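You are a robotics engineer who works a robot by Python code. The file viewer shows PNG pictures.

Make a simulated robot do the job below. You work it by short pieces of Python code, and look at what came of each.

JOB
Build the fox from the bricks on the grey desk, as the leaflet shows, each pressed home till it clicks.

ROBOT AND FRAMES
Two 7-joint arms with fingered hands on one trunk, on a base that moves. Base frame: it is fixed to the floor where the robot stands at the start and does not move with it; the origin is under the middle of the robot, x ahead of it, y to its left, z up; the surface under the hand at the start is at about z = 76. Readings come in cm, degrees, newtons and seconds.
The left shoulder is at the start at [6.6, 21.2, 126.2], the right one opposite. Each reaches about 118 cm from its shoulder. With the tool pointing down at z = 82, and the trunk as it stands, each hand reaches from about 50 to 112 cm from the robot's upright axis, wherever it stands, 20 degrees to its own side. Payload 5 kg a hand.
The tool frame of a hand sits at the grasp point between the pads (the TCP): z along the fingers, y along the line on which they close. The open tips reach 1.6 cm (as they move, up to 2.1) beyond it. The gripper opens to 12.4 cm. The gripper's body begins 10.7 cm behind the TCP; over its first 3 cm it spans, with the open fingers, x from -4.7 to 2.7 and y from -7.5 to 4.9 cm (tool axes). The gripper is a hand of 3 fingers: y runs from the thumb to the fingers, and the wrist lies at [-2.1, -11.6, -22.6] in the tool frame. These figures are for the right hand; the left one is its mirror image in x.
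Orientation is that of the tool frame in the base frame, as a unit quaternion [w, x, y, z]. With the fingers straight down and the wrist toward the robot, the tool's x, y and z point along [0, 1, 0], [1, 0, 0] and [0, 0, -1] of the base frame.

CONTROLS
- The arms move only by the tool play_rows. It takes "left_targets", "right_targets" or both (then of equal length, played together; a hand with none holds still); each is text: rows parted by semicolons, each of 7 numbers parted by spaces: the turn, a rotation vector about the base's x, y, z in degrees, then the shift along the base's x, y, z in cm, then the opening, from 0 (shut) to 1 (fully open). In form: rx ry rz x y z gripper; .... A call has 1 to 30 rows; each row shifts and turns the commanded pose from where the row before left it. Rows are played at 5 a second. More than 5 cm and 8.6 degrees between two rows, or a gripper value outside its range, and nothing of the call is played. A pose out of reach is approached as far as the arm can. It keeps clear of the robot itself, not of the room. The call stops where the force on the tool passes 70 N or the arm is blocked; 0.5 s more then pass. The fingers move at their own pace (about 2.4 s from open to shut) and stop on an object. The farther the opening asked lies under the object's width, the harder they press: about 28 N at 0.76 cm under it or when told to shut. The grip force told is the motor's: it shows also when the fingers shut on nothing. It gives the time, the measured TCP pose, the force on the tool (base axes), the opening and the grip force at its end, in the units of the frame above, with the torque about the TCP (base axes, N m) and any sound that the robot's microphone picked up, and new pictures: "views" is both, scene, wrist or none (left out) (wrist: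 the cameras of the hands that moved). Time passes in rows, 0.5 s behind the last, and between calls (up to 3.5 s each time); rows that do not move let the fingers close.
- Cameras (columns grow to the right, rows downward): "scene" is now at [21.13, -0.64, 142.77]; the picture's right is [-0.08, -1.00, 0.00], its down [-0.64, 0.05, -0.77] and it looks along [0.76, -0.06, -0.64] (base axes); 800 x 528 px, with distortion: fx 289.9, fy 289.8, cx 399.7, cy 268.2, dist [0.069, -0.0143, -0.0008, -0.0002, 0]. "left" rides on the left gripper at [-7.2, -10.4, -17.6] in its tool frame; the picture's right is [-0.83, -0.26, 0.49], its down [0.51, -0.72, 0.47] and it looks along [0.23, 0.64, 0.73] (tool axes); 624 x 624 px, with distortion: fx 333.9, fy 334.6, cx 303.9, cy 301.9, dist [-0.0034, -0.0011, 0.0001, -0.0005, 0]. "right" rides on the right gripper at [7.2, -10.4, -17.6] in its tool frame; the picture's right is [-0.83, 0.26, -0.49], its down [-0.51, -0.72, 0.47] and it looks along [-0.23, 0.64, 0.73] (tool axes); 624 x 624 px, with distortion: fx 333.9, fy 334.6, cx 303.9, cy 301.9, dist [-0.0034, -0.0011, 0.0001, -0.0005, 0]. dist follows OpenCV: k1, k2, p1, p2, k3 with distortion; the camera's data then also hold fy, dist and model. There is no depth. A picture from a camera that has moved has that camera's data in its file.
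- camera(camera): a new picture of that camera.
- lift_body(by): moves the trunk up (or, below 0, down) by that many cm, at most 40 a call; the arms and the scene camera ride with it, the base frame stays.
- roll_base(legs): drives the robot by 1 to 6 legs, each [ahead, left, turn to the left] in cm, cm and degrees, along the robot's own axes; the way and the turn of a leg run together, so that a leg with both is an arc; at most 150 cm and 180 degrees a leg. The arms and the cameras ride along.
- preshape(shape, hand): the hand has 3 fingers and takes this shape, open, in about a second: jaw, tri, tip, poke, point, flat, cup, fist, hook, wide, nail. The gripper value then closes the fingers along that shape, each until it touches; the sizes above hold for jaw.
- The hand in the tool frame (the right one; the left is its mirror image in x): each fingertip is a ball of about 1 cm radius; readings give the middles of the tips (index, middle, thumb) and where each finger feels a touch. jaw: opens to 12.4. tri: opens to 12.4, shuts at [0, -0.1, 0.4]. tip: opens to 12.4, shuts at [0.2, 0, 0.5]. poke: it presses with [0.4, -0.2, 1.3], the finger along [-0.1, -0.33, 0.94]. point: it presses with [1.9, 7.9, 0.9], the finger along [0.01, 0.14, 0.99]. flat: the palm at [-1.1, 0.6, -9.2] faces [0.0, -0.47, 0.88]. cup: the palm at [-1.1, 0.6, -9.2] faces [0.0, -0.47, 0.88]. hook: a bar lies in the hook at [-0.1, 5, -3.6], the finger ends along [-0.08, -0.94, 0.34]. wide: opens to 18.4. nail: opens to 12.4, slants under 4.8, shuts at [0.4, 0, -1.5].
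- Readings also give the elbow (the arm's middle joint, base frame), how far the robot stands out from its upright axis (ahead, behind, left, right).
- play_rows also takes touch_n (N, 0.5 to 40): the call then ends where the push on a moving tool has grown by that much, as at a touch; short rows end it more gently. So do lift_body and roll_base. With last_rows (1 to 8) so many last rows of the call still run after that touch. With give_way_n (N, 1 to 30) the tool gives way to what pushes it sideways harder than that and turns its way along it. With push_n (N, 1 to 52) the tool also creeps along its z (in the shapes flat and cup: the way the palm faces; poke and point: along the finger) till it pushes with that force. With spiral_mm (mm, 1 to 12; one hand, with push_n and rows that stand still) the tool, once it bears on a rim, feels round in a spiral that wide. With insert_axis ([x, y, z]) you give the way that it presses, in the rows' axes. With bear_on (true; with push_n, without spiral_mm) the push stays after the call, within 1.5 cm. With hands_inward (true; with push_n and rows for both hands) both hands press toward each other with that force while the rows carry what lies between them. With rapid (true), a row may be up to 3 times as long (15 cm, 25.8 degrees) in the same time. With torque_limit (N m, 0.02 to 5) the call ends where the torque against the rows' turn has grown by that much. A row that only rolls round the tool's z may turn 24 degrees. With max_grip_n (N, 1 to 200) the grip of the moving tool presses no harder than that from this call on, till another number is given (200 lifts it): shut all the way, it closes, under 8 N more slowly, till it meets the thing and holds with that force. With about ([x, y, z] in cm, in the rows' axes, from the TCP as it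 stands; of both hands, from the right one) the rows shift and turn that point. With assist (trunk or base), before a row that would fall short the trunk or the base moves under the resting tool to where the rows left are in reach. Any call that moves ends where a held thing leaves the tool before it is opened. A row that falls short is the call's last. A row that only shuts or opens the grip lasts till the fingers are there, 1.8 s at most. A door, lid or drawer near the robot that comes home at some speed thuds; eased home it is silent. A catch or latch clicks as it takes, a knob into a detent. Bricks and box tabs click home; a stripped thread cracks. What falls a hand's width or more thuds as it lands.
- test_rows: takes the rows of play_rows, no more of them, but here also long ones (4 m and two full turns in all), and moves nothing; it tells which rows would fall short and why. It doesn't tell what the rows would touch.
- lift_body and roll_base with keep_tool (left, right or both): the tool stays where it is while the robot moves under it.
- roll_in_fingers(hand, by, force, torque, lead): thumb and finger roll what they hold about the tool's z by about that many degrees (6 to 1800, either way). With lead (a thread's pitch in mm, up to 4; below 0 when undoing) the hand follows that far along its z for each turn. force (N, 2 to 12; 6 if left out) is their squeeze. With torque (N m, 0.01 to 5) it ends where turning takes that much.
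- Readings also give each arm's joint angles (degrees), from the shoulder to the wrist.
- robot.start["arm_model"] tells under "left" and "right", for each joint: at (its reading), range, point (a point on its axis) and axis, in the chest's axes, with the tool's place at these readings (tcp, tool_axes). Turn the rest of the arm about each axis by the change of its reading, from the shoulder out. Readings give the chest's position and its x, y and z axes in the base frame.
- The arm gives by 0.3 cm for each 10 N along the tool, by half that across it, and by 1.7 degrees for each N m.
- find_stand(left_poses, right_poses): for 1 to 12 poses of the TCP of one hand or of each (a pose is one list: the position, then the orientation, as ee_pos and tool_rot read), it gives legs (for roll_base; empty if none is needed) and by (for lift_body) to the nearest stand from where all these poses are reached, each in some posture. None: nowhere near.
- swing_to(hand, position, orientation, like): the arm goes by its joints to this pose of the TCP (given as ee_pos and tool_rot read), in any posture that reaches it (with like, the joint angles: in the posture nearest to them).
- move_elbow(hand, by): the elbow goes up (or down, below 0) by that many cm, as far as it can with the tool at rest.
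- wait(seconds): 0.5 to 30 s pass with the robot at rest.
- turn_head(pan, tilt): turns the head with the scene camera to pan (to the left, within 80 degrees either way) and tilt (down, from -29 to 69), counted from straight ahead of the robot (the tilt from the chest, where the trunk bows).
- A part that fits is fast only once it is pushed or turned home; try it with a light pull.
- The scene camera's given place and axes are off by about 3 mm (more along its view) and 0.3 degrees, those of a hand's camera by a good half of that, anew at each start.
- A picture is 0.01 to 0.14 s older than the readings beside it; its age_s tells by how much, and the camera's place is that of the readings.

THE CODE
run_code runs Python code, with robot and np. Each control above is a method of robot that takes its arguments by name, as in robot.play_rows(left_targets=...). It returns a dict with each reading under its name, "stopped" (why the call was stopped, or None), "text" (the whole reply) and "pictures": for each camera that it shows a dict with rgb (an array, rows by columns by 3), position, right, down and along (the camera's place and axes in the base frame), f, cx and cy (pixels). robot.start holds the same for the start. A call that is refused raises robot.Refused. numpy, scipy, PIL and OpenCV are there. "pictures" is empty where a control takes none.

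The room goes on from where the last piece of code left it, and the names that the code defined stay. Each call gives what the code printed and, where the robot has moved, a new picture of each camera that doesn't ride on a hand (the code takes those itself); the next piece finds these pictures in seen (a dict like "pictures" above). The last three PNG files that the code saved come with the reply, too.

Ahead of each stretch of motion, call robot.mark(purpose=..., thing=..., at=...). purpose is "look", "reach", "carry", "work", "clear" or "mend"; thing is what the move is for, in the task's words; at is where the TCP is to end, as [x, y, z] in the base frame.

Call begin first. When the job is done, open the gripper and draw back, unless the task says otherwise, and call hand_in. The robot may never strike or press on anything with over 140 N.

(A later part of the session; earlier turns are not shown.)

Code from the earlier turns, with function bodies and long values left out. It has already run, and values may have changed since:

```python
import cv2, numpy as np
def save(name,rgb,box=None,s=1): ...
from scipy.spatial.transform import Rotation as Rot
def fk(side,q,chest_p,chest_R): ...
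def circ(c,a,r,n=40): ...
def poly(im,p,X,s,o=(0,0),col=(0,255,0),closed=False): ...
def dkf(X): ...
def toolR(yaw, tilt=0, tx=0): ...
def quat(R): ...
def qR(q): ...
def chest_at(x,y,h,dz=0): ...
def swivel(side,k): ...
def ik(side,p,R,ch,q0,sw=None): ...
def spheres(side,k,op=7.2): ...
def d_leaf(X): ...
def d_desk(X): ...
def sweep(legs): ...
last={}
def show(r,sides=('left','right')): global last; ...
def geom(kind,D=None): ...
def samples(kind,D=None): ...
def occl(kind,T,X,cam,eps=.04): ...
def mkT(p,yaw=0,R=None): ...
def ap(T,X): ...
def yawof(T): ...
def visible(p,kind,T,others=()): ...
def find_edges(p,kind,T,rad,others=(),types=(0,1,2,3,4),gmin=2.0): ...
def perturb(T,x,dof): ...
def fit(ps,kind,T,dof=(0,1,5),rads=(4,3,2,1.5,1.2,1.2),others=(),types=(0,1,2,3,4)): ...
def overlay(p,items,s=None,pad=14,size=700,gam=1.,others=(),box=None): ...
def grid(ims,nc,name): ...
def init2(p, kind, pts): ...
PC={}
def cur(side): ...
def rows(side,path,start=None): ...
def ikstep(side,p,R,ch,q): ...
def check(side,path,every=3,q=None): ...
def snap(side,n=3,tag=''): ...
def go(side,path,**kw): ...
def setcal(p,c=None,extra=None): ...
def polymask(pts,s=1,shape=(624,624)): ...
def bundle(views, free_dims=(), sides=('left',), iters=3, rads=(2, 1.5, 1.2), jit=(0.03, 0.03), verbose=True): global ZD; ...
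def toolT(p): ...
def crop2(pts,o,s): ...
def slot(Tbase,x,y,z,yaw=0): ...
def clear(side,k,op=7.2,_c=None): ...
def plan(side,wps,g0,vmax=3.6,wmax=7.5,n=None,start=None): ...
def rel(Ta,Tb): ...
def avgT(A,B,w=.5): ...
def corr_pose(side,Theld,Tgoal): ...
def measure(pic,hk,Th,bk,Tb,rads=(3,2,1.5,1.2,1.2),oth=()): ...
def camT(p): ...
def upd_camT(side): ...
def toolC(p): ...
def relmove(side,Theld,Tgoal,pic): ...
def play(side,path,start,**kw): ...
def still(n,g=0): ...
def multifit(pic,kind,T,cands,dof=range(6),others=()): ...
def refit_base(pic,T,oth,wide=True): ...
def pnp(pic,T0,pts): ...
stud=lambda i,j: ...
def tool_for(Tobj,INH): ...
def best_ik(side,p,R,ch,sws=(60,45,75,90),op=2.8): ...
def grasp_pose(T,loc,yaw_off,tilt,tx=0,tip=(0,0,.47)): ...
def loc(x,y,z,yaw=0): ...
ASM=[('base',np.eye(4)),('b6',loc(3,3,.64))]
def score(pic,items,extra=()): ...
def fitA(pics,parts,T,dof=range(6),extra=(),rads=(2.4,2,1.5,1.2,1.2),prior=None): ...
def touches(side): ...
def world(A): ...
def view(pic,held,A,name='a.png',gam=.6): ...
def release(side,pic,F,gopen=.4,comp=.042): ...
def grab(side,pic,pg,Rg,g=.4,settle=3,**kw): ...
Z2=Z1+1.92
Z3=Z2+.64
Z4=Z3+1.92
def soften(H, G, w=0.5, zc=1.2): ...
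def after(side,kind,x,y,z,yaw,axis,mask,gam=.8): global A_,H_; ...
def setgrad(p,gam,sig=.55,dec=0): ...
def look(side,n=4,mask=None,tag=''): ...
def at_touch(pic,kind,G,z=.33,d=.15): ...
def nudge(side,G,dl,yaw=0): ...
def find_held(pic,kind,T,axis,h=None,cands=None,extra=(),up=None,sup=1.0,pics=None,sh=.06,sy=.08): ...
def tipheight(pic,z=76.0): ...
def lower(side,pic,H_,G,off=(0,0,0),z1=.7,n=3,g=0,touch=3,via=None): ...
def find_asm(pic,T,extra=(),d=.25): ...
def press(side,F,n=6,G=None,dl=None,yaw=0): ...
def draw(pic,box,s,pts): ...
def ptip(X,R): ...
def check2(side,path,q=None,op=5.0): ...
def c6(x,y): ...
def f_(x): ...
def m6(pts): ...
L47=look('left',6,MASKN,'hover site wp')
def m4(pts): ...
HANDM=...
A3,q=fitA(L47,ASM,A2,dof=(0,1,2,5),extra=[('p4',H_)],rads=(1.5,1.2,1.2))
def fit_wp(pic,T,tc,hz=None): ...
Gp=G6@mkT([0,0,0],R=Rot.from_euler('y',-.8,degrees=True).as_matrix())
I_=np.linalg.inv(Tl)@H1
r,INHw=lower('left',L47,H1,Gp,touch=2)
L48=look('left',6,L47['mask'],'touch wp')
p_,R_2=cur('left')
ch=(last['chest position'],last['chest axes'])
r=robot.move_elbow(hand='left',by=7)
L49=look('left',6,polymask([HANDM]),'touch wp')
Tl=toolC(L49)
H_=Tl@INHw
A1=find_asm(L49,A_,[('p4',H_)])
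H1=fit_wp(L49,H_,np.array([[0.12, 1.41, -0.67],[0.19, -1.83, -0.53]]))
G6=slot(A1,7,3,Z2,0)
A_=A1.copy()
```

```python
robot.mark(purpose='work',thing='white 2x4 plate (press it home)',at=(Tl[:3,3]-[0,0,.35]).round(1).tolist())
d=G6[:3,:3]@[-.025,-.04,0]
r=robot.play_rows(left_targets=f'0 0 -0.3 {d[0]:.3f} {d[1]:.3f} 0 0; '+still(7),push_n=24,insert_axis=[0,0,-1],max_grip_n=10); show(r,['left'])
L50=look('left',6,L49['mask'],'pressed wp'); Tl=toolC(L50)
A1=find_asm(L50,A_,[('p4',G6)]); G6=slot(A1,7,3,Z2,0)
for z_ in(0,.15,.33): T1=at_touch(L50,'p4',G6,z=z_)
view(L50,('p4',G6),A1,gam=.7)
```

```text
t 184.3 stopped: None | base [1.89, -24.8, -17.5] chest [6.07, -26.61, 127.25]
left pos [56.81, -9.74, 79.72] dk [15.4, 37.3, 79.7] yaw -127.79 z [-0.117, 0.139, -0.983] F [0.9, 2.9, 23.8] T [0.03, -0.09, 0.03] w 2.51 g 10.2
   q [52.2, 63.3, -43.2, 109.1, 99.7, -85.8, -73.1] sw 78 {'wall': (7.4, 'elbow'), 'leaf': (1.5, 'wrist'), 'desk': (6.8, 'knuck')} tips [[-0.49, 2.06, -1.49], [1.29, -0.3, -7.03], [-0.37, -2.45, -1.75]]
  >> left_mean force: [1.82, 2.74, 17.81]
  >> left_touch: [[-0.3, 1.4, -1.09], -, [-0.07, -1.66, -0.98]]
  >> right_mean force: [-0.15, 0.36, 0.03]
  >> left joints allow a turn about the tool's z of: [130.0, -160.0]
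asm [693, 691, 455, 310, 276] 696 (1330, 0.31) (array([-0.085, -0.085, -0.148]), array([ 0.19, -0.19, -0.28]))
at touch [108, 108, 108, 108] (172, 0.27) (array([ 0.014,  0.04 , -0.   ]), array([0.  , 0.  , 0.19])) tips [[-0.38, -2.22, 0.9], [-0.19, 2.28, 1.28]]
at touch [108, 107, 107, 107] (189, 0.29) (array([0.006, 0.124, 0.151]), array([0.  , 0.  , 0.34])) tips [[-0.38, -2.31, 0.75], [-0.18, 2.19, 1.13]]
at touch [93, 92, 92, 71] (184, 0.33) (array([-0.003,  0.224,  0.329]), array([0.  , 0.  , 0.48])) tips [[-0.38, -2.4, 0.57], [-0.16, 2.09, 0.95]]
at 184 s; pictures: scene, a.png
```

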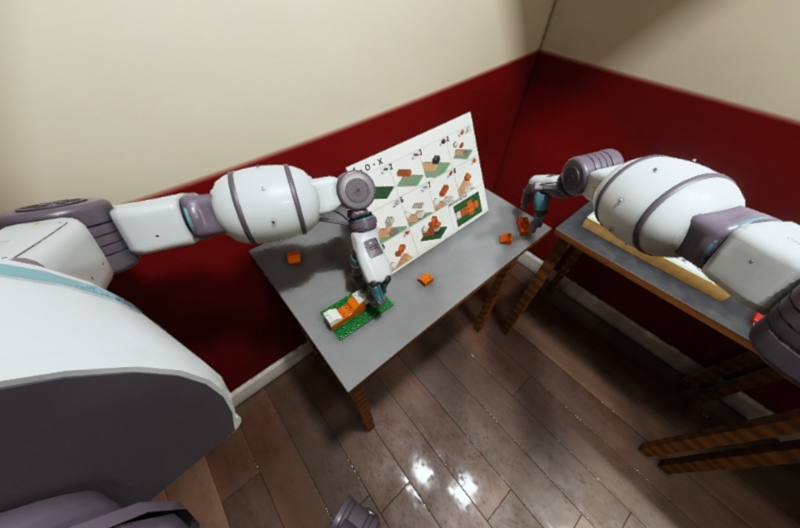

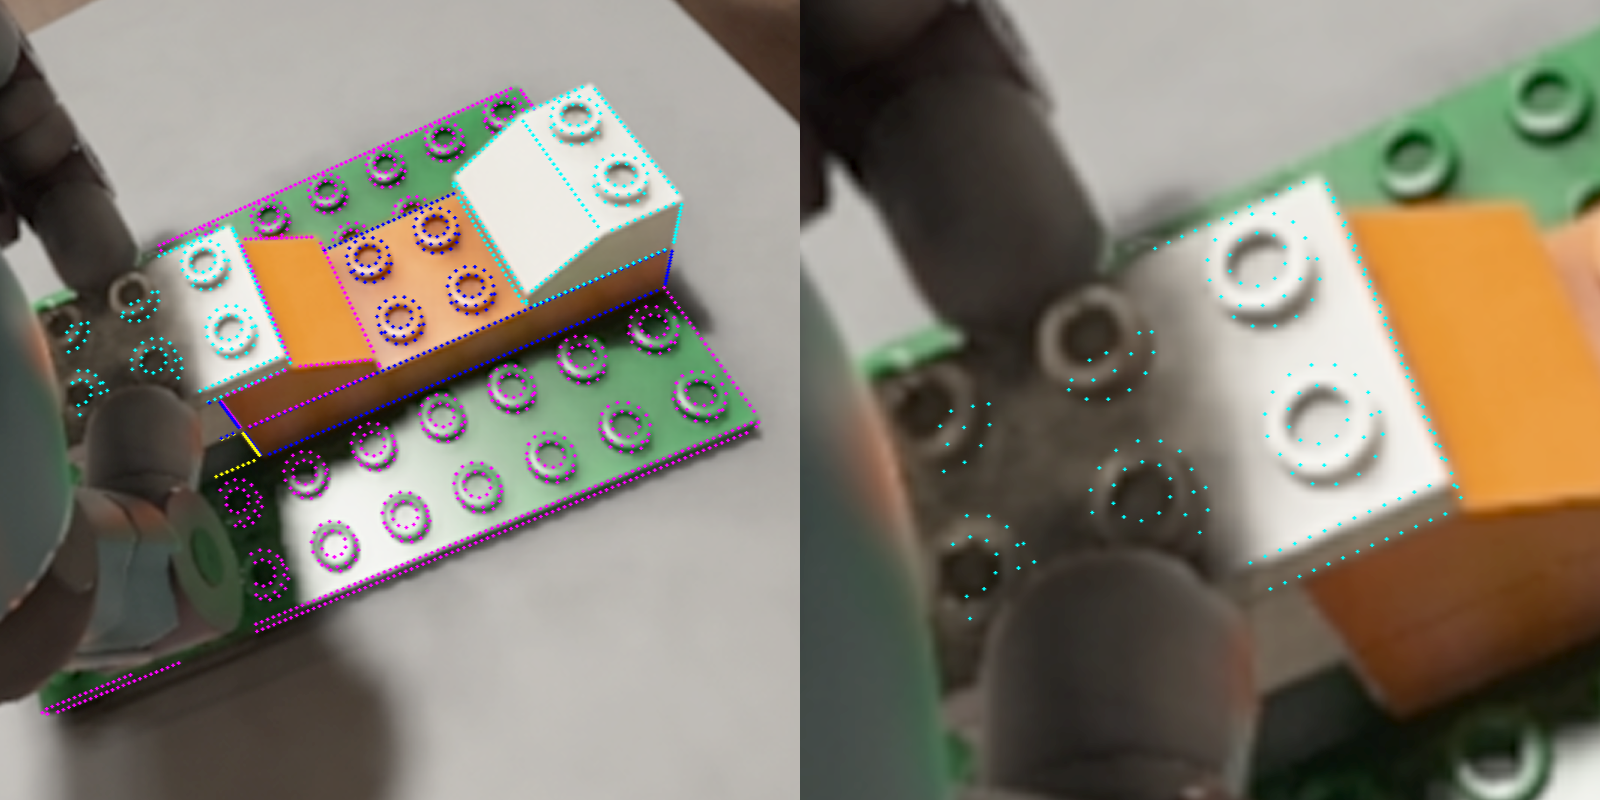

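```python
for z_ in(0,.1,.2):
    T1,q=fitA(L50,[('p4',np.eye(4))],G6@mkT([0,0,z_]),extra=world(A1),rads=(1.6,1.4,1.2,1.2,1.0)); print(round(score(L50,[('p4',T1)],world(A1))),q,rel(G6,T1))
    T1,q=fitA(L50,[('p4',np.eye(4))],G6@mkT([0,0,z_]),dof=(2,3,4),extra=world(A1),rads=(1.6,1.4,1.2,1.2,1.0)); print('   z,tilt',round(score(L50,[('p4',T1)],world(A1))),q,rel(G6,T1))
print('tips',ap(np.linalg.inv(G6)@Tl,L50['tips'][[0,2]]).round(2),'touch',ap(np.linalg.inv(G6)@Tl,np.array([[-0.3, 1.4, -1.09],[-0.07, -1.66, -0.98]])).round(2))
print('nail corners',ap(np.linalg.inv(G6)@Tl,np.array([L50['tips'][0]+[.61,-.69,.79],L50['tips'][0]+[-.49,-.47,1.1],L50['tips'][2]+[.52,.7,.92]])).round(2))
save('a.png',(255*(L50['rgb']/255.)**.55).astype(np.uint8),(265,310,395,440),9)
```

```text
103 (192, 0.23) (array([ 0.032, -0.03 , -0.091]), array([-1.11, -0.72,  0.39]))
   z,tilt 112 (192, 0.26) (array([-0.   , -0.   , -0.061]), array([-0.75,  0.7 ,  0.  ]))
119 (156, 0.23) (array([ 0.013,  0.001, -0.052]), array([-0.68,  0.12,  0.1 ]))
   z,tilt 111 (193, 0.27) (array([-0.001, -0.001, -0.062]), array([-0.75,  0.73, -0.  ]))
90 (144, 0.32) (array([ 0.022, -0.002,  0.381]), array([-8.27, -2.49,  0.07]))
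   z,tilt 80 (167, 0.33) (array([0.001, 0.001, 0.336]), array([-8.03, -1.13,  0.09]))
tips [[-0.36 -2.18  0.9 ]
 [-0.18  2.32  1.28]] touch [[-0.25 -1.51  0.49]
 [-0.03  1.55  0.44]]
nail corners [[ 0.1  -1.47  0.04]
 [-1.04 -1.68 -0.07]
 [ 0.16  1.65  0.26]]
at 184 s; pictures: a.png
```

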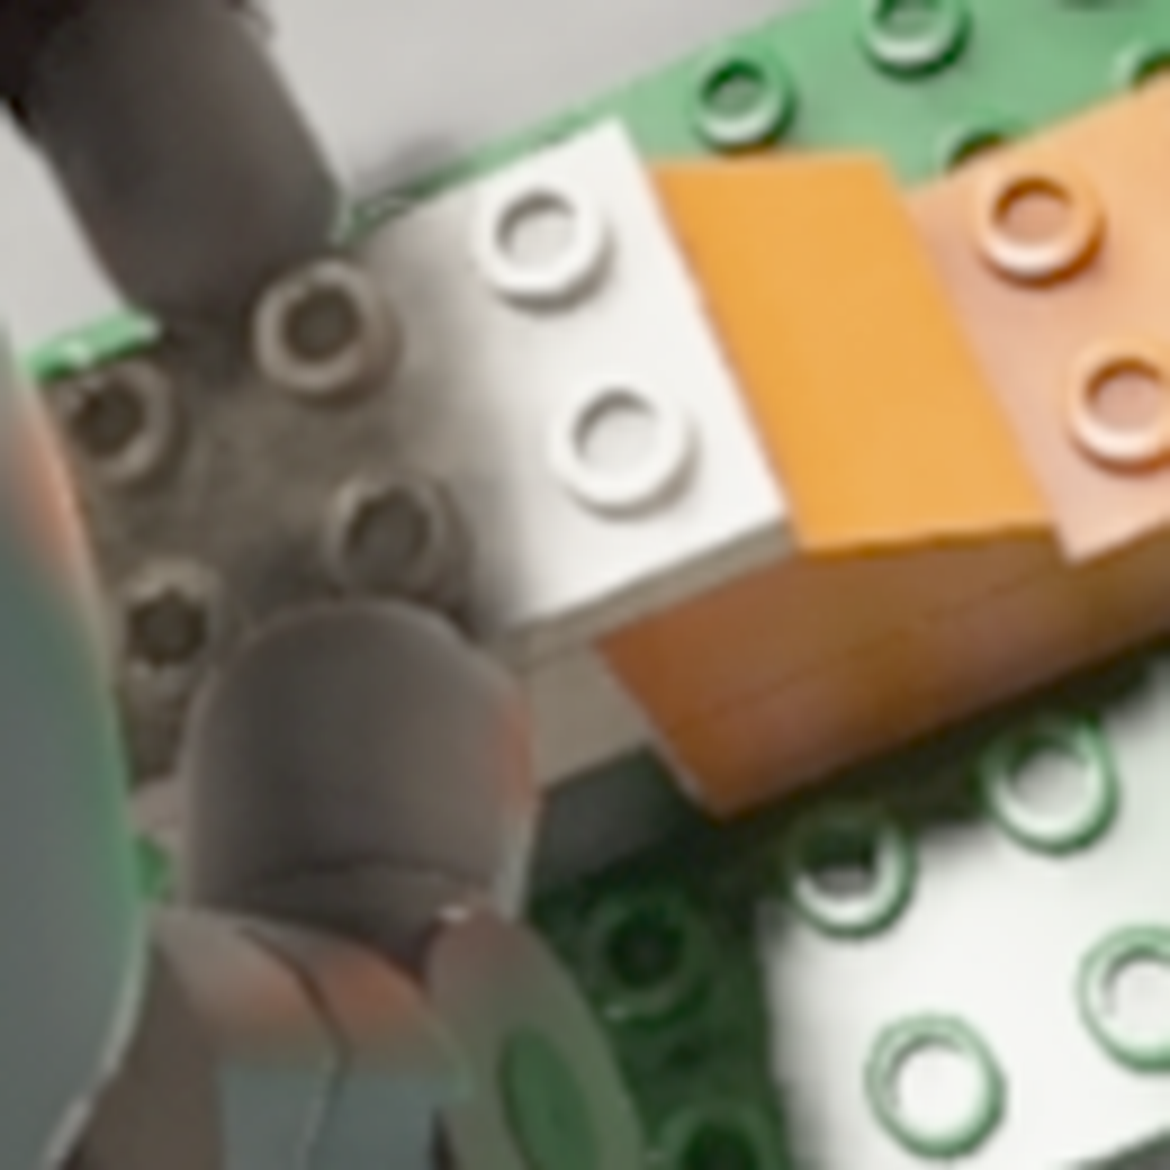

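```python
r=robot.play_rows(left_targets=still(5),push_n=34,insert_axis=[0,0,-1]); show(r,['left'])
L51=look('left',6,L49['mask'],'pressed wp'); Tl=toolC(L51)
A1=find_asm(L51,A1,[('p4',G6)]); G6=slot(A1,7,3,Z2,0)
T1,q=fitA(L51,[('p4',np.eye(4))],G6@mkT([0,0,0]),dof=(2,3,4),extra=world(A1),rads=(1.6,1.4,1.2,1.2,1.0)); print('   z,tilt',round(score(L51,[('p4',T1)],world(A1))),q,rel(G6,T1))
print('tips',ap(np.linalg.inv(G6)@Tl,L51['tips'][[0,2]]).round(2))
save('a.png',(255*(L51['rgb']/255.)**.55).astype(np.uint8),(265,310,395,440),9)
```

```text
t 185.7 stopped: None | base [1.89, -24.81, -17.5] chest [5.97, -26.77, 127.23]
left pos [56.82, -9.83, 79.59] dk [15.5, 37.3, 79.6] yaw -127.77 z [-0.12, 0.136, -0.983] F [-0.9, 2.5, 33.0] T [-0.06, -0.08, -0.02] w 2.66 g 10.3
   q [52.0, 63.2, -43.2, 108.9, 99.7, -85.6, -73.5] sw 78 {'wall': (7.6, 'elbow'), 'leaf': (1.5, 'wrist'), 'desk': (6.6, 'knuck')} tips [[-0.47, 1.97, -1.7], [1.29, -0.3, -7.03], [-0.4, -2.5, -1.63]]
  >> left_mean force: [0.62, 3.11, 29.56]
  >> left_touch: [[-0.2, 1.42, -1.22], -, [-0.2, -1.88, -1.08]]
  >> right_mean force: [-0.07, -0.02, 0.1]
  >> left joints allow a turn about the tool's z of: [130.0, -160.0]
asm [688, 687, 686, 685, 449] 685 (1317, 0.31) (array([-0.084,  0.081,  0.015]), array([ 0.01,  0.13, -0.01]))
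   z,tilt 112 (187, 0.27) (array([-0.  , -0.  , -0.06]), array([-0.79,  0.42,  0.  ]))
tips [[-0.31 -2.15  0.88]
 [-0.23  2.32  0.93]]
at 186 s; pictures: scene, a.png
```

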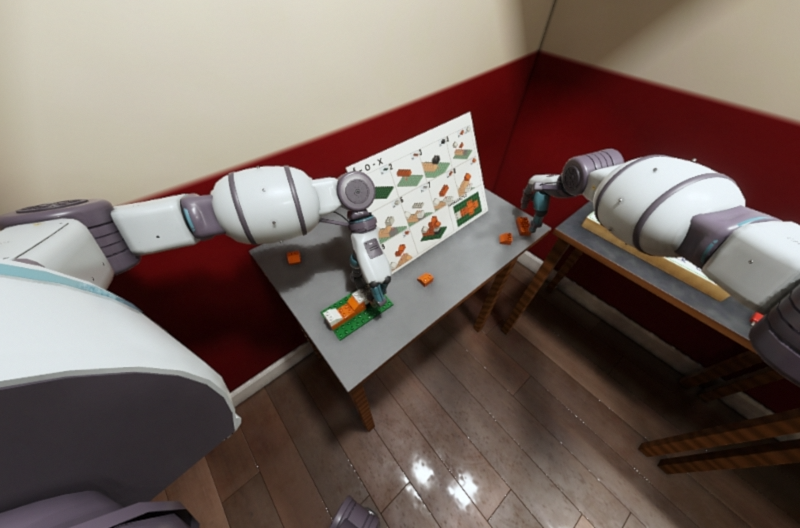

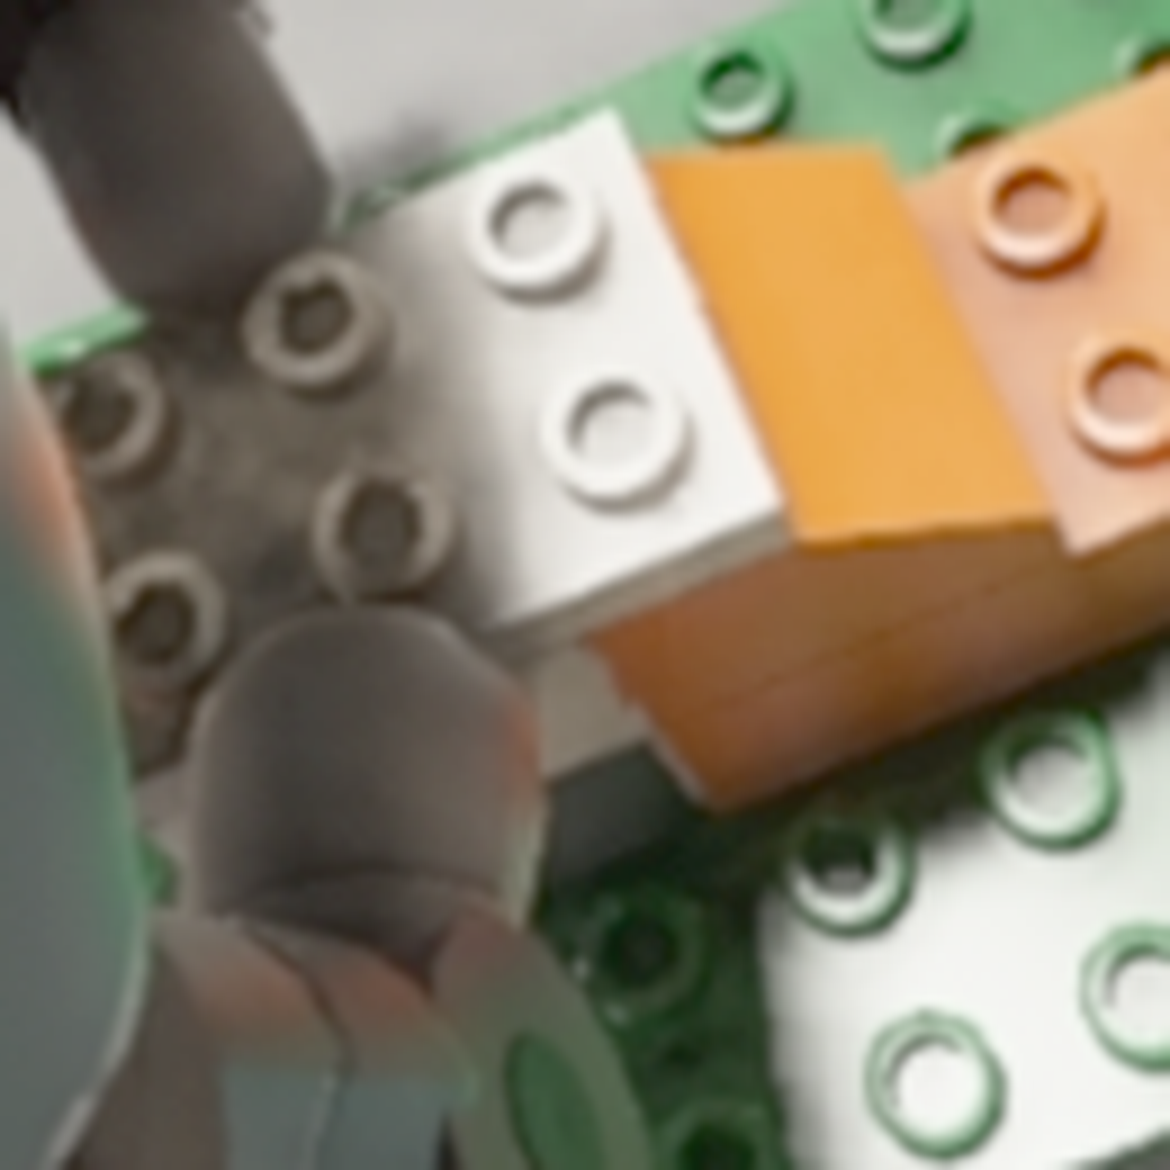

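```python
for L_ in (L49,L50,L51): print((toolC(L_)[:3,3]-L_['tcp']).round(3),L_['t'])
rc=robot.camera(camera='left'); print(rc['text']); print([k for k in rc.keys()])
print(r['text'])
print([k for k in r.keys()])
```

```text
[ 0.029 -0.018  0.169] None
[-0.074  0.036  0.142] None
[-0.127  0.187  0.052] None
taken
['stopped', 'text', 'taken', 'pictures']
t: 185.7
left_ee_pos: [56.82, -9.83, 79.59]
left_tool_rot: [-0.045, 0.943, -0.321, -0.079]
left_contact_force: [-0.9, 2.5, 33.0]
left_mean force: [0.62, 3.11, 29.56]
left_ft_torque: [-0.06, -0.08, -0.02]
left_width: 2.66
left_grasp_force: 10.3
left_shape: nail
left_fingertips: [[-0.47, 1.97, -1.7], [1.29, -0.3, -7.03], [-0.4, -2.5, -1.63]]
left_touch: [[-0.2, 1.42, -1.22], -, [-0.2, -1.88, -1.08]]
left_joint angles: [52.0, 63.2, -43.2, 108.9, 99.7, -85.6, -73.5]
left_elbow: [39.78, 28.11, 106.67]
right_ee_pos: [95.48, -48.68, 80.96]
right_tool_rot: [-0.003, 0.623, 0.782, 0.003]
right_contact_force: [0.5, 0.2, 0.0]
right_mean force: [-0.07, -0.02, 0.1]
right_ft_torque: [0.01, 0.01, -0.01]
right_width: 7.91
right_grasp_force: 0.1
right_shape: tip
right_fingertips: [[0.02, 5.05, 0.52], [-1.33, -0.42, -5.66], [0.0, -5.14, 0.29]]
right_joint angles: [101.7, 10.1, -96.2, 48.9, -102.9, 38.8, -165.7]
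right_elbow: [44.09, -66.36, 114.95]
left joints allow a turn about the tool's z of: [130.0, -160.0]
trunk travel left (down, up): [-45.6, 10.8]
robot x, y, heading: [1.89, -24.81, -17.5]
stands out: [102.8, 26.0, 72.0, 34.8]
chest position: [5.97, -26.77, 127.23]
chest axes: [[0.8637, -0.2776, -0.4206], [0.3065, 0.9519, 0.001], [0.4001, -0.1298, 0.9072]]
head pan, tilt: [32.0, 51.9]
['stopped', 'text', 't', 'left_ee_pos', 'left_tool_rot', 'left_contact_force', 'left_mean force', 'left_ft_torque', 'left_width', 'left_grasp_force', 'left_shape', 'left_fingertips', 'left_touch', 'left_joint angles', 'left_elbow', 'right_ee_pos', 'right_tool_rot', 'right_contact_force', 'right_mean force', 'right_ft_torque', 'right_width', 'right_grasp_force', 'right_shape', 'right_fingertips', 'right_joint angles', 'right_elbow', "left joints allow a turn about the tool's z of", 'trunk travel left (down, up)', 'robot x, y, heading', 'stands out', 'chest position', 'chest axes', 'head pan, tilt', 'pictures']
at 186 s; pictures: none, as the robot has not moved
```

```python
A_=A1.copy()
p,R=Tl[:3,3],Tl[:3,:3]; dz=33*.042; st=(p-[0,0,dz],R)
dx=G6[:3,:3]@[-.35,-.05,0]
path=[(p-[0,0,dz*.55],R,0),(p-[0,0,dz*.12],R,0),(p+[0,0,.02],R,.33),(p+[0,0,.1],R,.33),(p+[0,0,.1],R,.33),(p+[0,0,1.0],R,.33),(p+dx*.6+[0,0,1.6],R,.3),(p+dx+[0,0,1.6],R,.06),(p+dx+[0,0,1.6],R,.06)]
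robot.mark(purpose='mend',thing='white 2x4 plate (press it home from above)',at=(p+dx+[0,0,1.0]).round(1).tolist())
r=play('left',path,st)
L52=look('left',6,L49['mask'],'over wp'); Tl=toolC(L52)
A1=find_asm(L52,A_,[('p4',G6)]); G6=slot(A1,7,3,Z2,0)
T1,q=fitA(L52,[('p4',np.eye(4))],G6@mkT([0,0,0]),dof=(2,3,4),extra=world(A1),rads=(1.6,1.4,1.2,1.2,1.0)); print('   z,tilt',round(score(L52,[('p4',T1)],world(A1))),q,rel(G6,T1))
print('tips',ap(np.linalg.inv(G6)@Tl,L52['tips'][[0,2]]).round(2))
save('a.png',(255*(L52['rgb']/255.)**.55).astype(np.uint8),(265,310,395,440),9)
```

```text
t 187.9 stopped: None | base [1.89, -24.81, -17.5] chest [6.34, -26.82, 127.29]
left pos [56.35, -9.42, 81.36] dk [14.9, 37.3, 81.4] yaw -127.92 z [-0.125, 0.139, -0.982] F [0.6, 0.3, 0.4] T [0.01, 0.02, 0.0] w 1.45 g 0.1
   q [52.2, 64.3, -42.4, 110.7, 100.8, -86.4, -72.2] sw 79 {'wall': (7.1, 'elbow'), 'leaf': (2.3, 'wrist'), 'desk': (8.2, 'knuck')} tips [[-0.55, 1.51, -1.41], [1.33, -0.52, -5.65], [-0.29, -1.73, -1.61]]
  >> left joints allow a turn about the tool's z of: [130.0, -160.0]
asm [714, 714, 431, 412, 404] 715 (1336, 0.3) (array([ 0.077, -0.025, -0.092]), array([-0.06, -0.01,  0.05]))
   z,tilt 83 (165, 0.3) (array([-0.   , -0.   , -0.051]), array([-0.6 ,  0.61, -0.  ]))
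tips [[-0.88 -1.71  2.29]
 [-0.57  1.52  2.54]]
at 188 s; pictures: scene, a.png
```

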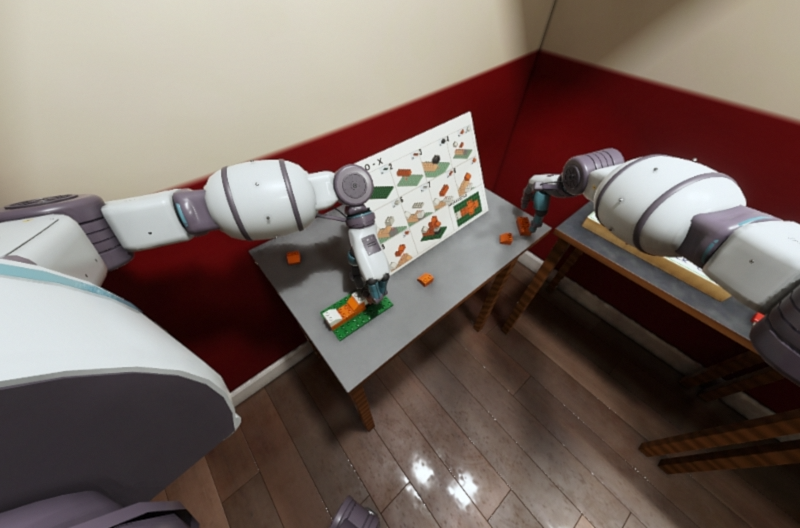

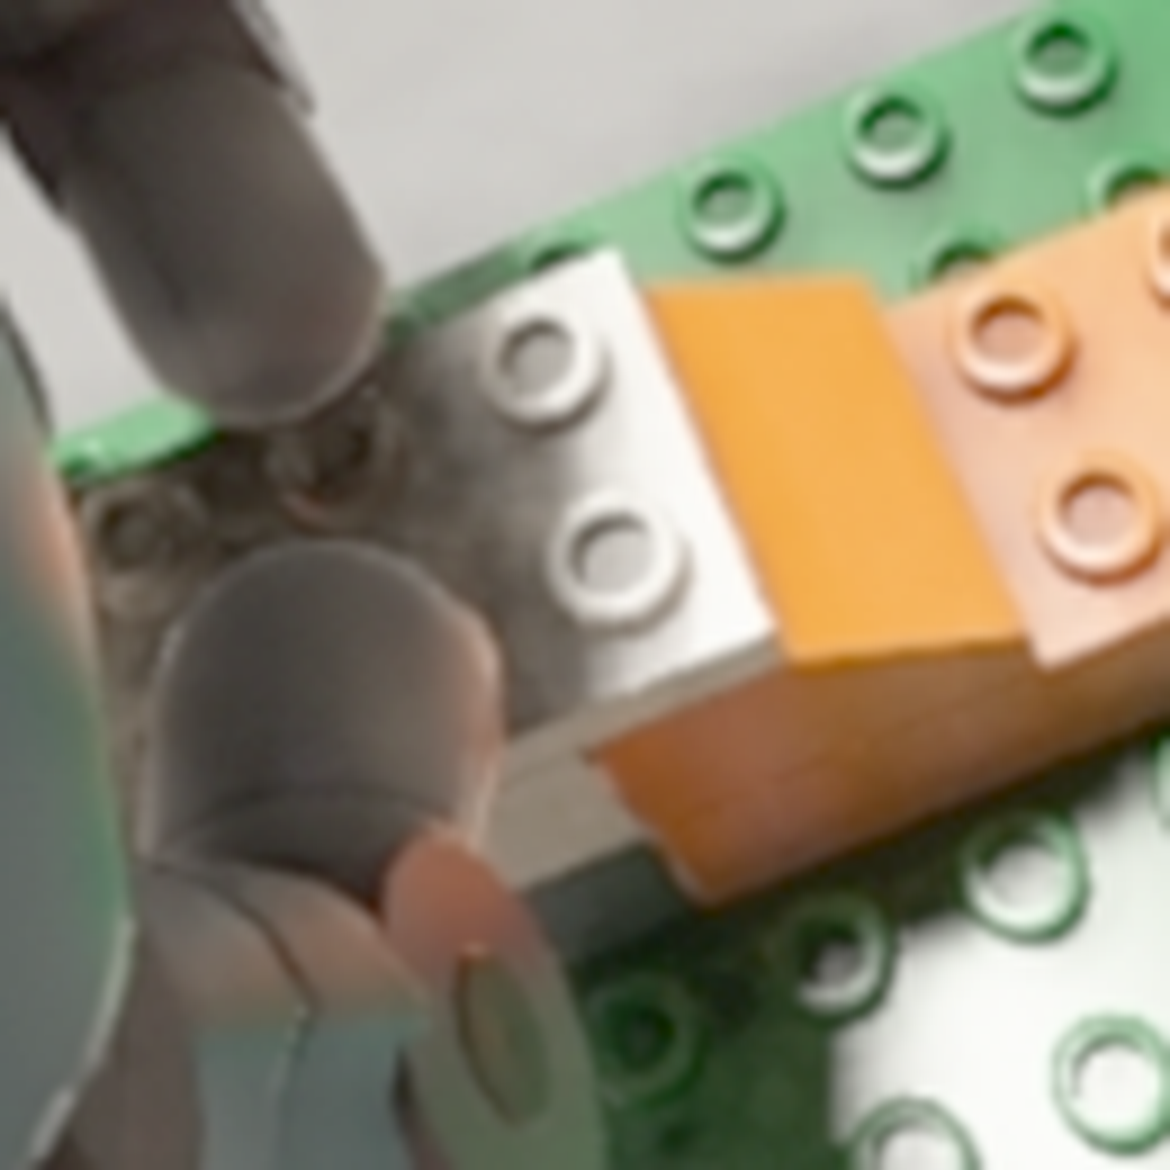

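```python
d=G6[:3,:3]@[-.03,.08,0]
txt=f'1.0 -0.8 0 {d[0]:.3f} {d[1]:.3f} -0.15 0.06; '.replace('1.0 -0.8 0','0 0 0')+'; '.join(['0 0 0 0 0 -0.13 0.06']*8)
r=robot.play_rows(left_targets=txt,touch_n=3,max_grip_n=200); show(r,['left'])
L53=look('left',4,L49['mask'],'on wp'); Tl=toolC(L53)
A1=find_asm(L53,A1,[('p4',G6)]); G6=slot(A1,7,3,Z2,0)
print('tips',ap(np.linalg.inv(G6)@Tl,L53['tips'][[0,2]]).round(2))
save('a.png',(255*(L53['rgb']/255.)**.55).astype(np.uint8),(265,310,395,440),9)
```

```text
t 189.8 stopped: stopped in row 6 (left hand): the force on the tool changed by as much as was asked; the commanded pose now lies on the row's line, as far along as the tool got | base [1.89, -24.81, -17.5] chest [6.33, -26.82, 127.29]
left pos [56.58, -9.47, 81.03] dk [15.1, 37.2, 81.0] yaw -127.81 z [-0.126, 0.138, -0.982] F [-0.5, 0.2, 3.2] T [0.05, -0.03, 0.01] w 0.78 g 0.1
   q [52.1, 64.3, -42.4, 110.4, 100.8, -86.4, -72.5] sw 79 {'wall': (7.1, 'elbow'), 'leaf': (2.1, 'wrist'), 'desk': (8.0, 'knuck')} tips [[-0.48, 1.42, -1.34], [1.33, -0.52, -5.65], [-0.38, -1.52, -1.73]]
  >> left_touch: [[-0.22, 1.01, -0.61], -, -]
  >> left joints allow a turn about the tool's z of: [130.0, -160.0]
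  >> stopped in row 6 (left hand): the force on the tool changed by as much as was asked; the commanded pose now lies on the row's line, as far along as the tool got
asm [674, 673, 672, 672, 672] 672 (1274, 0.31) (array([ 0.075, -0.133,  0.021]), array([-0.02, -0.04, -0.05]))
tips [[-0.83 -1.48  1.97]
 [-0.65  1.45  2.42]]
at 190 s; pictures: scene, a.png
```

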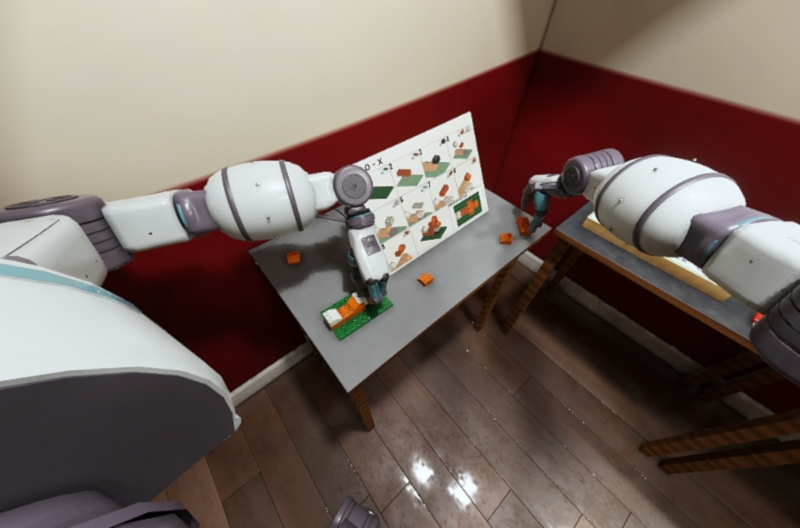

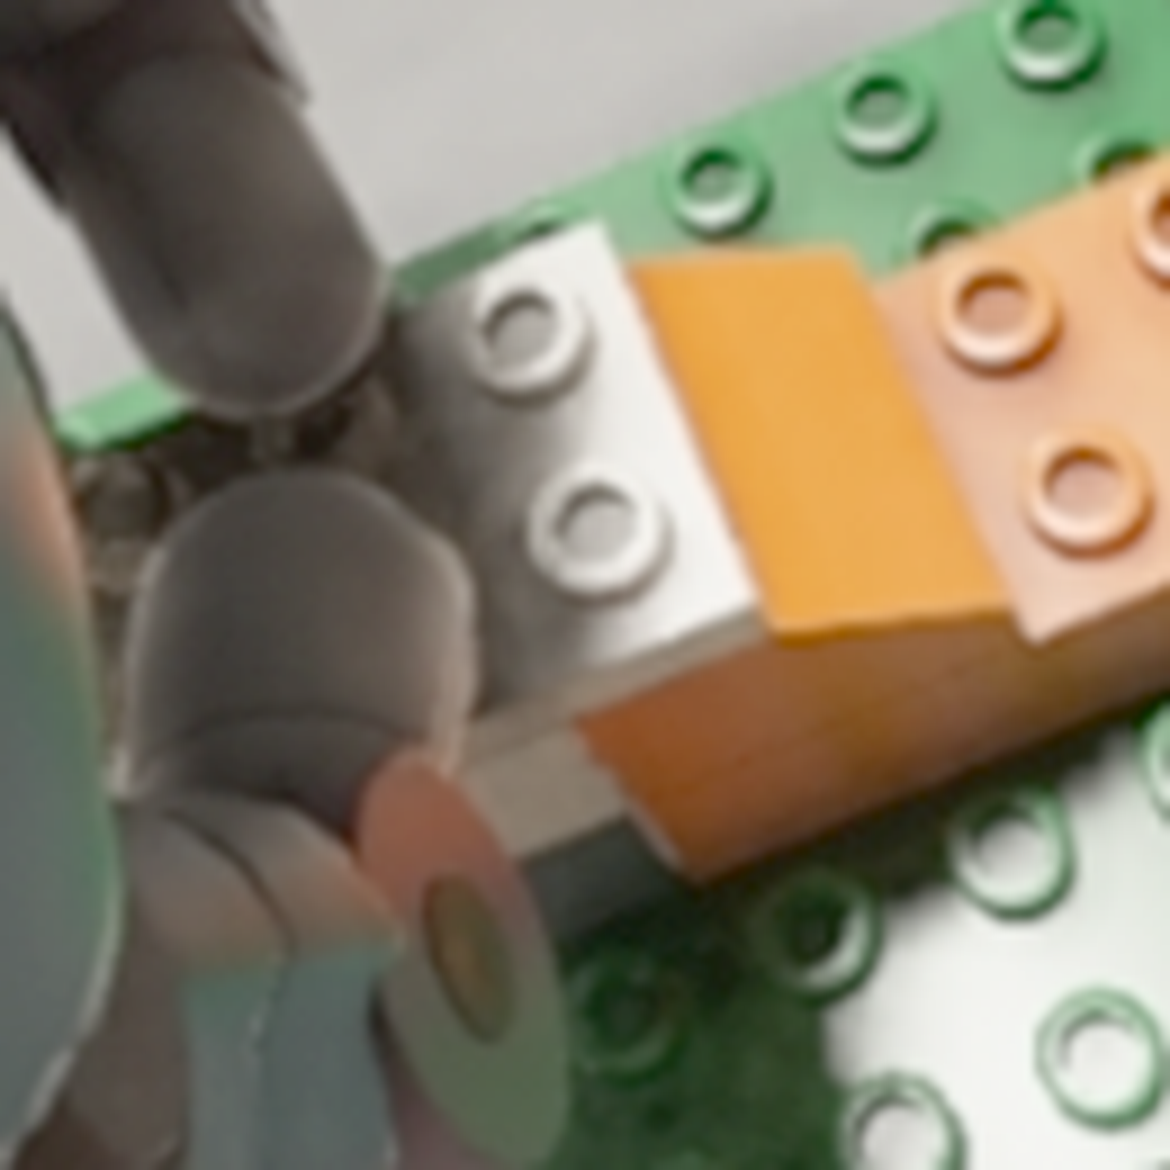

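```python
d=G6[:3,:3]@[0,.2,0]
r=robot.play_rows(left_targets=f'0 0 0 0 0 0.14 0.06; 0 0 0 {d[0]:.3f} {d[1]:.3f} 0 0.06; 0 0 0 0 0 -0.12 0.06'); show(r,['left'])
robot.mark(purpose='work',thing='white 2x4 plate (press it home)',at=(Tl[:3,3]-[0,0,.2]).round(1).tolist())
r=robot.play_rows(left_targets=still(8,.06),push_n=32,insert_axis=[0,0,-1]); show(r,['left'])
L54=look('left',4,L49['mask'],'press wp top'); Tl=toolC(L54)
A1=find_asm(L54,A1,[('p4',G6)]); G6=slot(A1,7,3,Z2,0)
T1,q=fitA(L54,[('p4',np.eye(4))],G6@mkT([0,0,0]),dof=(2,3,4),extra=world(A1),rads=(1.6,1.4,1.2,1.2,1.0)); print('   z,tilt',round(score(L54,[('p4',T1)],world(A1))),q,rel(G6,T1))
print('tips',ap(np.linalg.inv(G6)@Tl,L54['tips'][[0,2]]).round(2))
save('a.png',(255*(L54['rgb']/255.)**.55).astype(np.uint8),(265,310,395,440),9)
```

```text
t 190.8 stopped: None | base [1.89, -24.81, -17.5] chest [6.31, -26.83, 127.3]
left pos [56.45, -9.31, 81.13] dk [14.9, 37.1, 81.1] yaw -127.81 z [-0.126, 0.138, -0.982] F [0.5, -0.8, 4.5] T [-0.03, 0.04, 0.0] w 0.8 g 0.1
   q [52.1, 64.3, -42.3, 110.3, 100.8, -86.4, -72.6] sw 79 {'wall': (7.1, 'elbow'), 'leaf': (2.1, 'wrist'), 'desk': (8.1, 'knuck')} tips [[-0.55, 1.51, -1.42], [1.33, -0.52, -5.65], [-0.38, -1.52, -1.73]]
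  >> left_touch: [[-0.05, 0.97, -0.61], -, -]
  >> left joints allow a turn about the tool's z of: [130.0, -160.0]
t 192.9 stopped: None | base [1.89, -24.81, -17.5] chest [6.03, -26.86, 127.31]
left pos [56.42, -9.76, 80.38] dk [15.1, 37.5, 80.4] yaw -127.82 z [-0.121, 0.138, -0.983] F [-5.7, -5.3, 29.5] T [0.06, -0.02, -0.02] w 0.93 g 5.9
   q [51.7, 63.7, -42.5, 109.8, 100.2, -86.1, -73.0] sw 79 {'wall': (7.5, 'elbow'), 'leaf': (2.1, 'wrist'), 'desk': (7.4, 'knuck')} tips [[-0.69, 0.94, -1.9], [1.27, -0.37, -6.98], [-0.4, -0.76, -2.19]]
  >> left_mean force: [-3.81, -4.11, 23.91]
  >> left_touch: [[-0.47, 0.49, -1.25], -, [-0.29, -0.64, -1.21]]
  >> right_mean force: [-0.13, -0.08, -0.02]
  >> left joints allow a turn about the tool's z of: [130.0, -160.0]
  >> heard: click
asm [696, 694, 442, 277, 237] 702 (1375, 0.32) (array([-0.1  ,  0.362,  0.063]), array([-0.06,  0.16,  0.15]))
   z,tilt 76 (138, 0.3) (array([-0.   , -0.   , -0.084]), array([ 0.4 ,  0.71, -0.  ]))
tips [[-0.89 -1.56  1.92]
 [-0.54  0.13  2.2 ]]
at 193 s; pictures: scene, a.png
```

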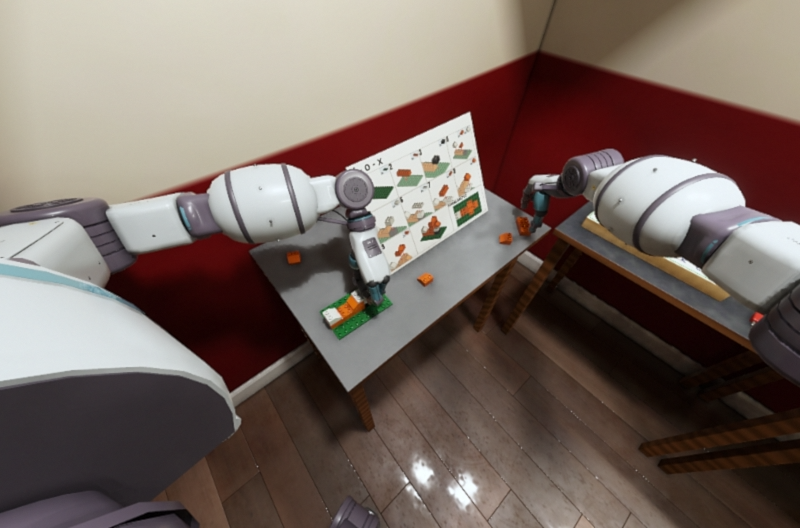

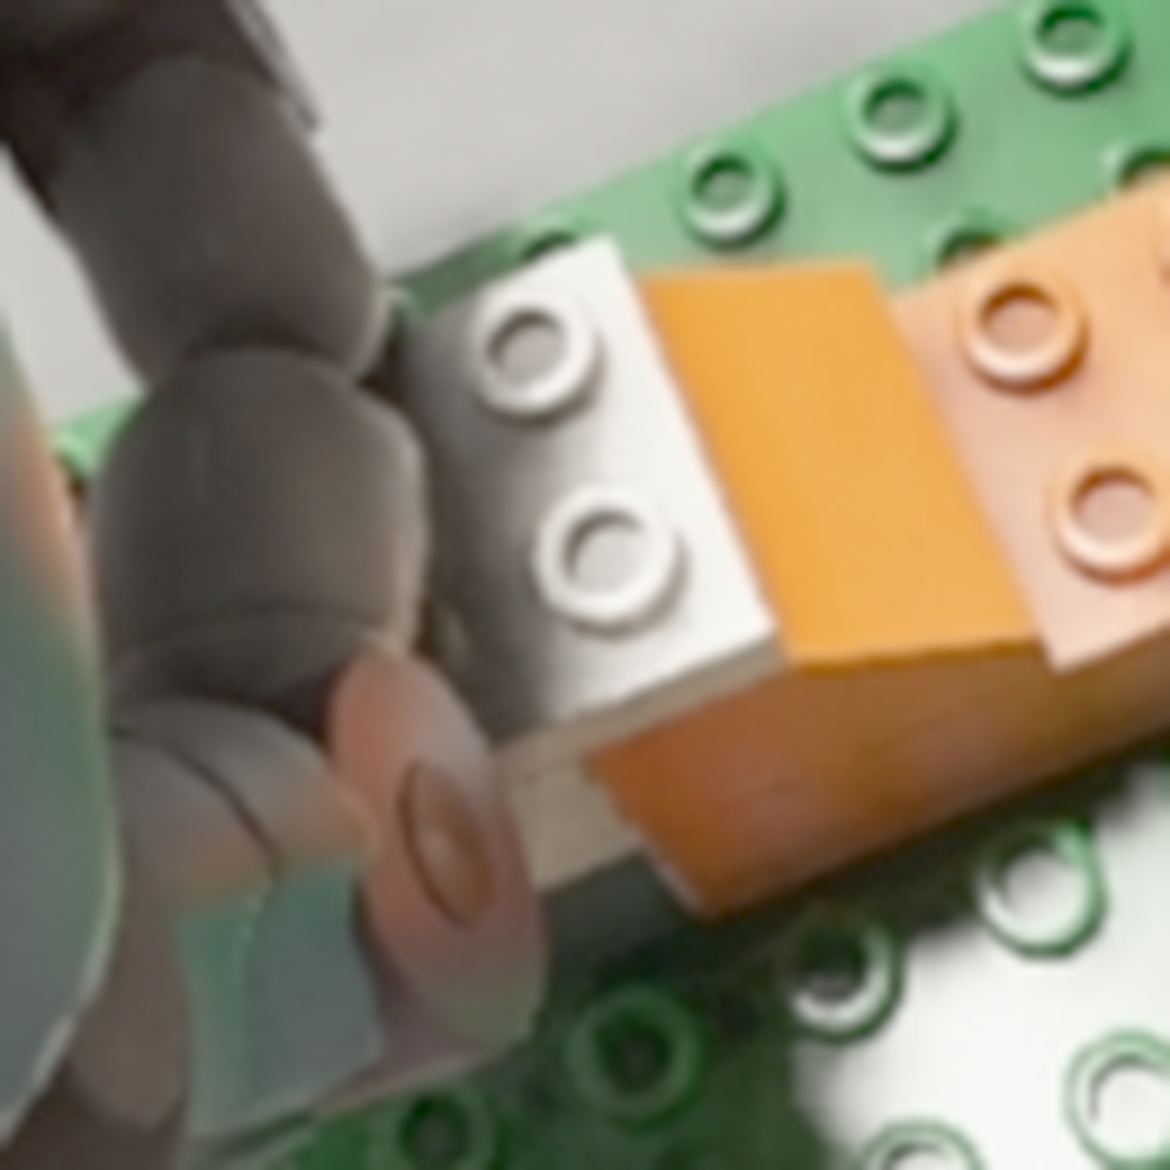

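```python
ASM.append(('p4',loc(7,3,Z2,0))); A_=A1.copy(); print(len(ASM))
ch=(last['chest position'],last['chest axes']); phi=yawof(A_)
pA=PC['sA'][1][:3,3]+[0,0,1.9]
for y,t_ in((144.2,0),(144.2,15),(144.2,-15),(-35.8,0)):
    print('sA right',y,t_,best_ik('right',pA,toolR(y,t_),ch))
print('sA left',best_ik('left',pA,toolR(-35.8),ch))
Gs=slot(A_,8,3,Z3,0)[:3,3]+[0,0,1.8]
for t_ in(0,8,-8): print('snout',t_,'L',best_ik('left',Gs,toolR(phi-90,t_),ch),'| R52',best_ik('right',Gs,toolR(phi+90,t_),ch),'| R-128',best_ik('right',Gs,toolR(phi-90,t_),ch))
Gb=slot(A_,6,3,Z3,90)[:3,3]+[0,0,2.0]
for t_ in(0,10,-10): print('b4 R52',t_,best_ik('right',Gb,toolR(phi+90,t_),ch,op=4.4))
for nm,(x,y) in(('front',(6,2)),('back',(6,4))):
    Ge=slot(A_,x,y,Z4,0)[:3,3]+[0,0,1.8]
    for t_ in(0,10,15,-10): print(nm,t_,'L',best_ik('left',Ge,toolR(phi,t_),ch),'| R',best_ik('right',Ge,toolR(phi,t_),ch,sws=(60,75,90,100)))
pB=PC['sB'][1][:3,3]+[0,0,1.9]
for t_ in(0,5,10): print('sB',t_,best_ik('left',pB,toolR(-60.5,t_),ch))
```

```text
7
sA right 144.2 0 60:j6=18,w35,l7 45:j6=10,w35,l7 75:j2=21,w35,l7 90:j2=20,w35,l7
sA right 144.2 15 60:j6=8,w29,l6 45:j6=2,w29,l6 75:j2=11,w29,l6 90:j2=10,w29,l6
sA right 144.2 -15 60:j2=27,w40,l8 45:j6=20,w40,l8 75:j2=29,w40,l8 90:j2=28,w40,l8
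sA right -35.8 0 60:j5=1,w33,l8 45:Xj5=0,w33,l8 75:j5=13,w33,l8 90:j6=22,w33,l8
sA left 60:j4=25,w15,l7 45:j4=25,w22,l7 75:j4=25,w9,l7 90:j4=25,w6,l7
snout 0 L 60:j6=20,w13,l3 45:j6=7,w19,l3 75:j4=31,w8,l3 90:j4=31,w5,l3 | R52 60:j7=15,w32,l6 45:j7=5,w32,l6 75:j7=25,w32,l6 90:j2=29,w32,l6 | R-128 60:Xj6=0,w21,l5 45:Xj6=0,w22,l5 75:Xj6=0,w21,l4 90:j2=1,w20,l4
snout 8 L 60:j6=25,w13,l6 45:j6=12,w20,l6 75:j4=28,w8,l6 90:j4=28,w5,l6 | R52 60:j7=13,w32,l6 45:j7=4,w32,l6 75:j7=21,w32,l6 90:j7=30,w32,l6 | R-128 60:Xj6=0,w21,l6 45:Xj6=0,w22,l6 75:Xj6=0,w21,l5 90:Xj2=0,w20,l5
snout -8 L 60:j6=14,w12,l2 45:j6=2,w18,l2 75:j6=27,w8,l2 90:j4=35,w5,l2 | R52 60:j7=16,w32,l7 45:j7=5,w32,l7 75:j5=22,w32,l7 90:j5=25,w32,l7 | R-128 60:Xj6=0,w21,l4 45:Xj6=0,w22,l5 75:Xj6=0,w21,l4 90:j2=2,w20,l3
b4 R52 0 60:j7=18,w31,l9 45:j7=8,w31,l9 75:j5=28,w31,l9 90:j2=27,w31,l9
b4 R52 10 60:j7=16,w31,l8 45:j7=7,w31,l8 75:j7=25,w31,l8 90:j2=30,w31,l8
b4 R52 -10 60:j5=14,w31,l10 45:j7=8,w31,l10 75:j5=18,w31,l10 90:j5=21,w31,l10
front 0 L 60:j4=4,w19,l10 45:j4=4,w27,l10 75:j4=4,w12,l10 90:j4=4,w8,l10 | R 60:Xj6=0,w30,l10 75:j6=0,w30,l11 90:j6=8,w30,l11 100:j2=8,w30,l11
front 10 L 60:j4=1,w18,l11 45:j4=1,w27,l11 75:j4=1,w12,l11 90:j4=1,w7,l11 | R 60:Xj6=0,w33,l11 75:j6=4,w33,l11 90:j6=12,w33,l11 100:j2=11,w33,l11
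front 15 L 60:Xj4=0,w18,l11 45:Xj4=0,w26,l11 75:Xj4=0,w11,l11 90:Xj4=0,w6,l11 | R 60:j5=0,w34,l12 75:j6=7,w34,l12 90:j6=14,w34,l12 100:j2=12,w34,l12
front -10 L 60:j4=8,w19,l10 45:j4=8,w27,l10 75:j4=8,w13,l10 90:j4=8,w8,l10 | R 60:Xj6=0,w27,l10 75:Xj6=0,w27,l10 90:j6=4,w26,l10 100:j2=4,w26,l10
back 0 L 60:j4=7,w19,l8 45:j4=7,w26,l8 75:j4=7,w13,l8 90:j4=7,w8,l8 | R 60:Xj6=0,w27,l8 75:j6=1,w26,l8 90:j2=7,w26,l8 100:j2=5,w26,l8
back 10 L 60:j4=3,w19,l9 45:j4=3,w27,l9 75:j4=3,w12,l9 90:j4=3,w7,l9 | R 60:j6=1,w29,l9 75:j6=6,w29,l9 90:j2=10,w29,l9 100:j2=8,w29,l9
back 15 L 60:j4=2,w19,l9 45:j4=2,w27,l9 75:j4=2,w12,l9 90:j4=2,w7,l9 | R 60:j5=1,w31,l9 75:j6=8,w31,l9 90:j2=12,w31,l9 100:j2=9,w31,l9
back -10 L 60:j4=11,w19,l7 45:j4=11,w24,l7 75:j4=11,w13,l7 90:Xj3=0,w6,l8 | R 60:Xj6=0,w24,l8 75:Xj6=0,w23,l8 90:j2=3,w23,l8 100:j2=1,w23,l8
sB 0 60:j6=41,w-0,l17 45:j6=29,w-0,l17 75:j4=42,w-0,l17 90:j4=42,w-0,l17
sB 5 60:j4=39,w2,l17 45:j6=32,w2,l17 75:j4=39,w2,l17 90:j4=39,w2,l17
sB 10 60:j4=36,w4,l17 45:j6=36,w4,l17 75:j4=36,w4,l17 90:j4=36,w4,l17
at 193 s; pictures: none, as the robot has not moved
```

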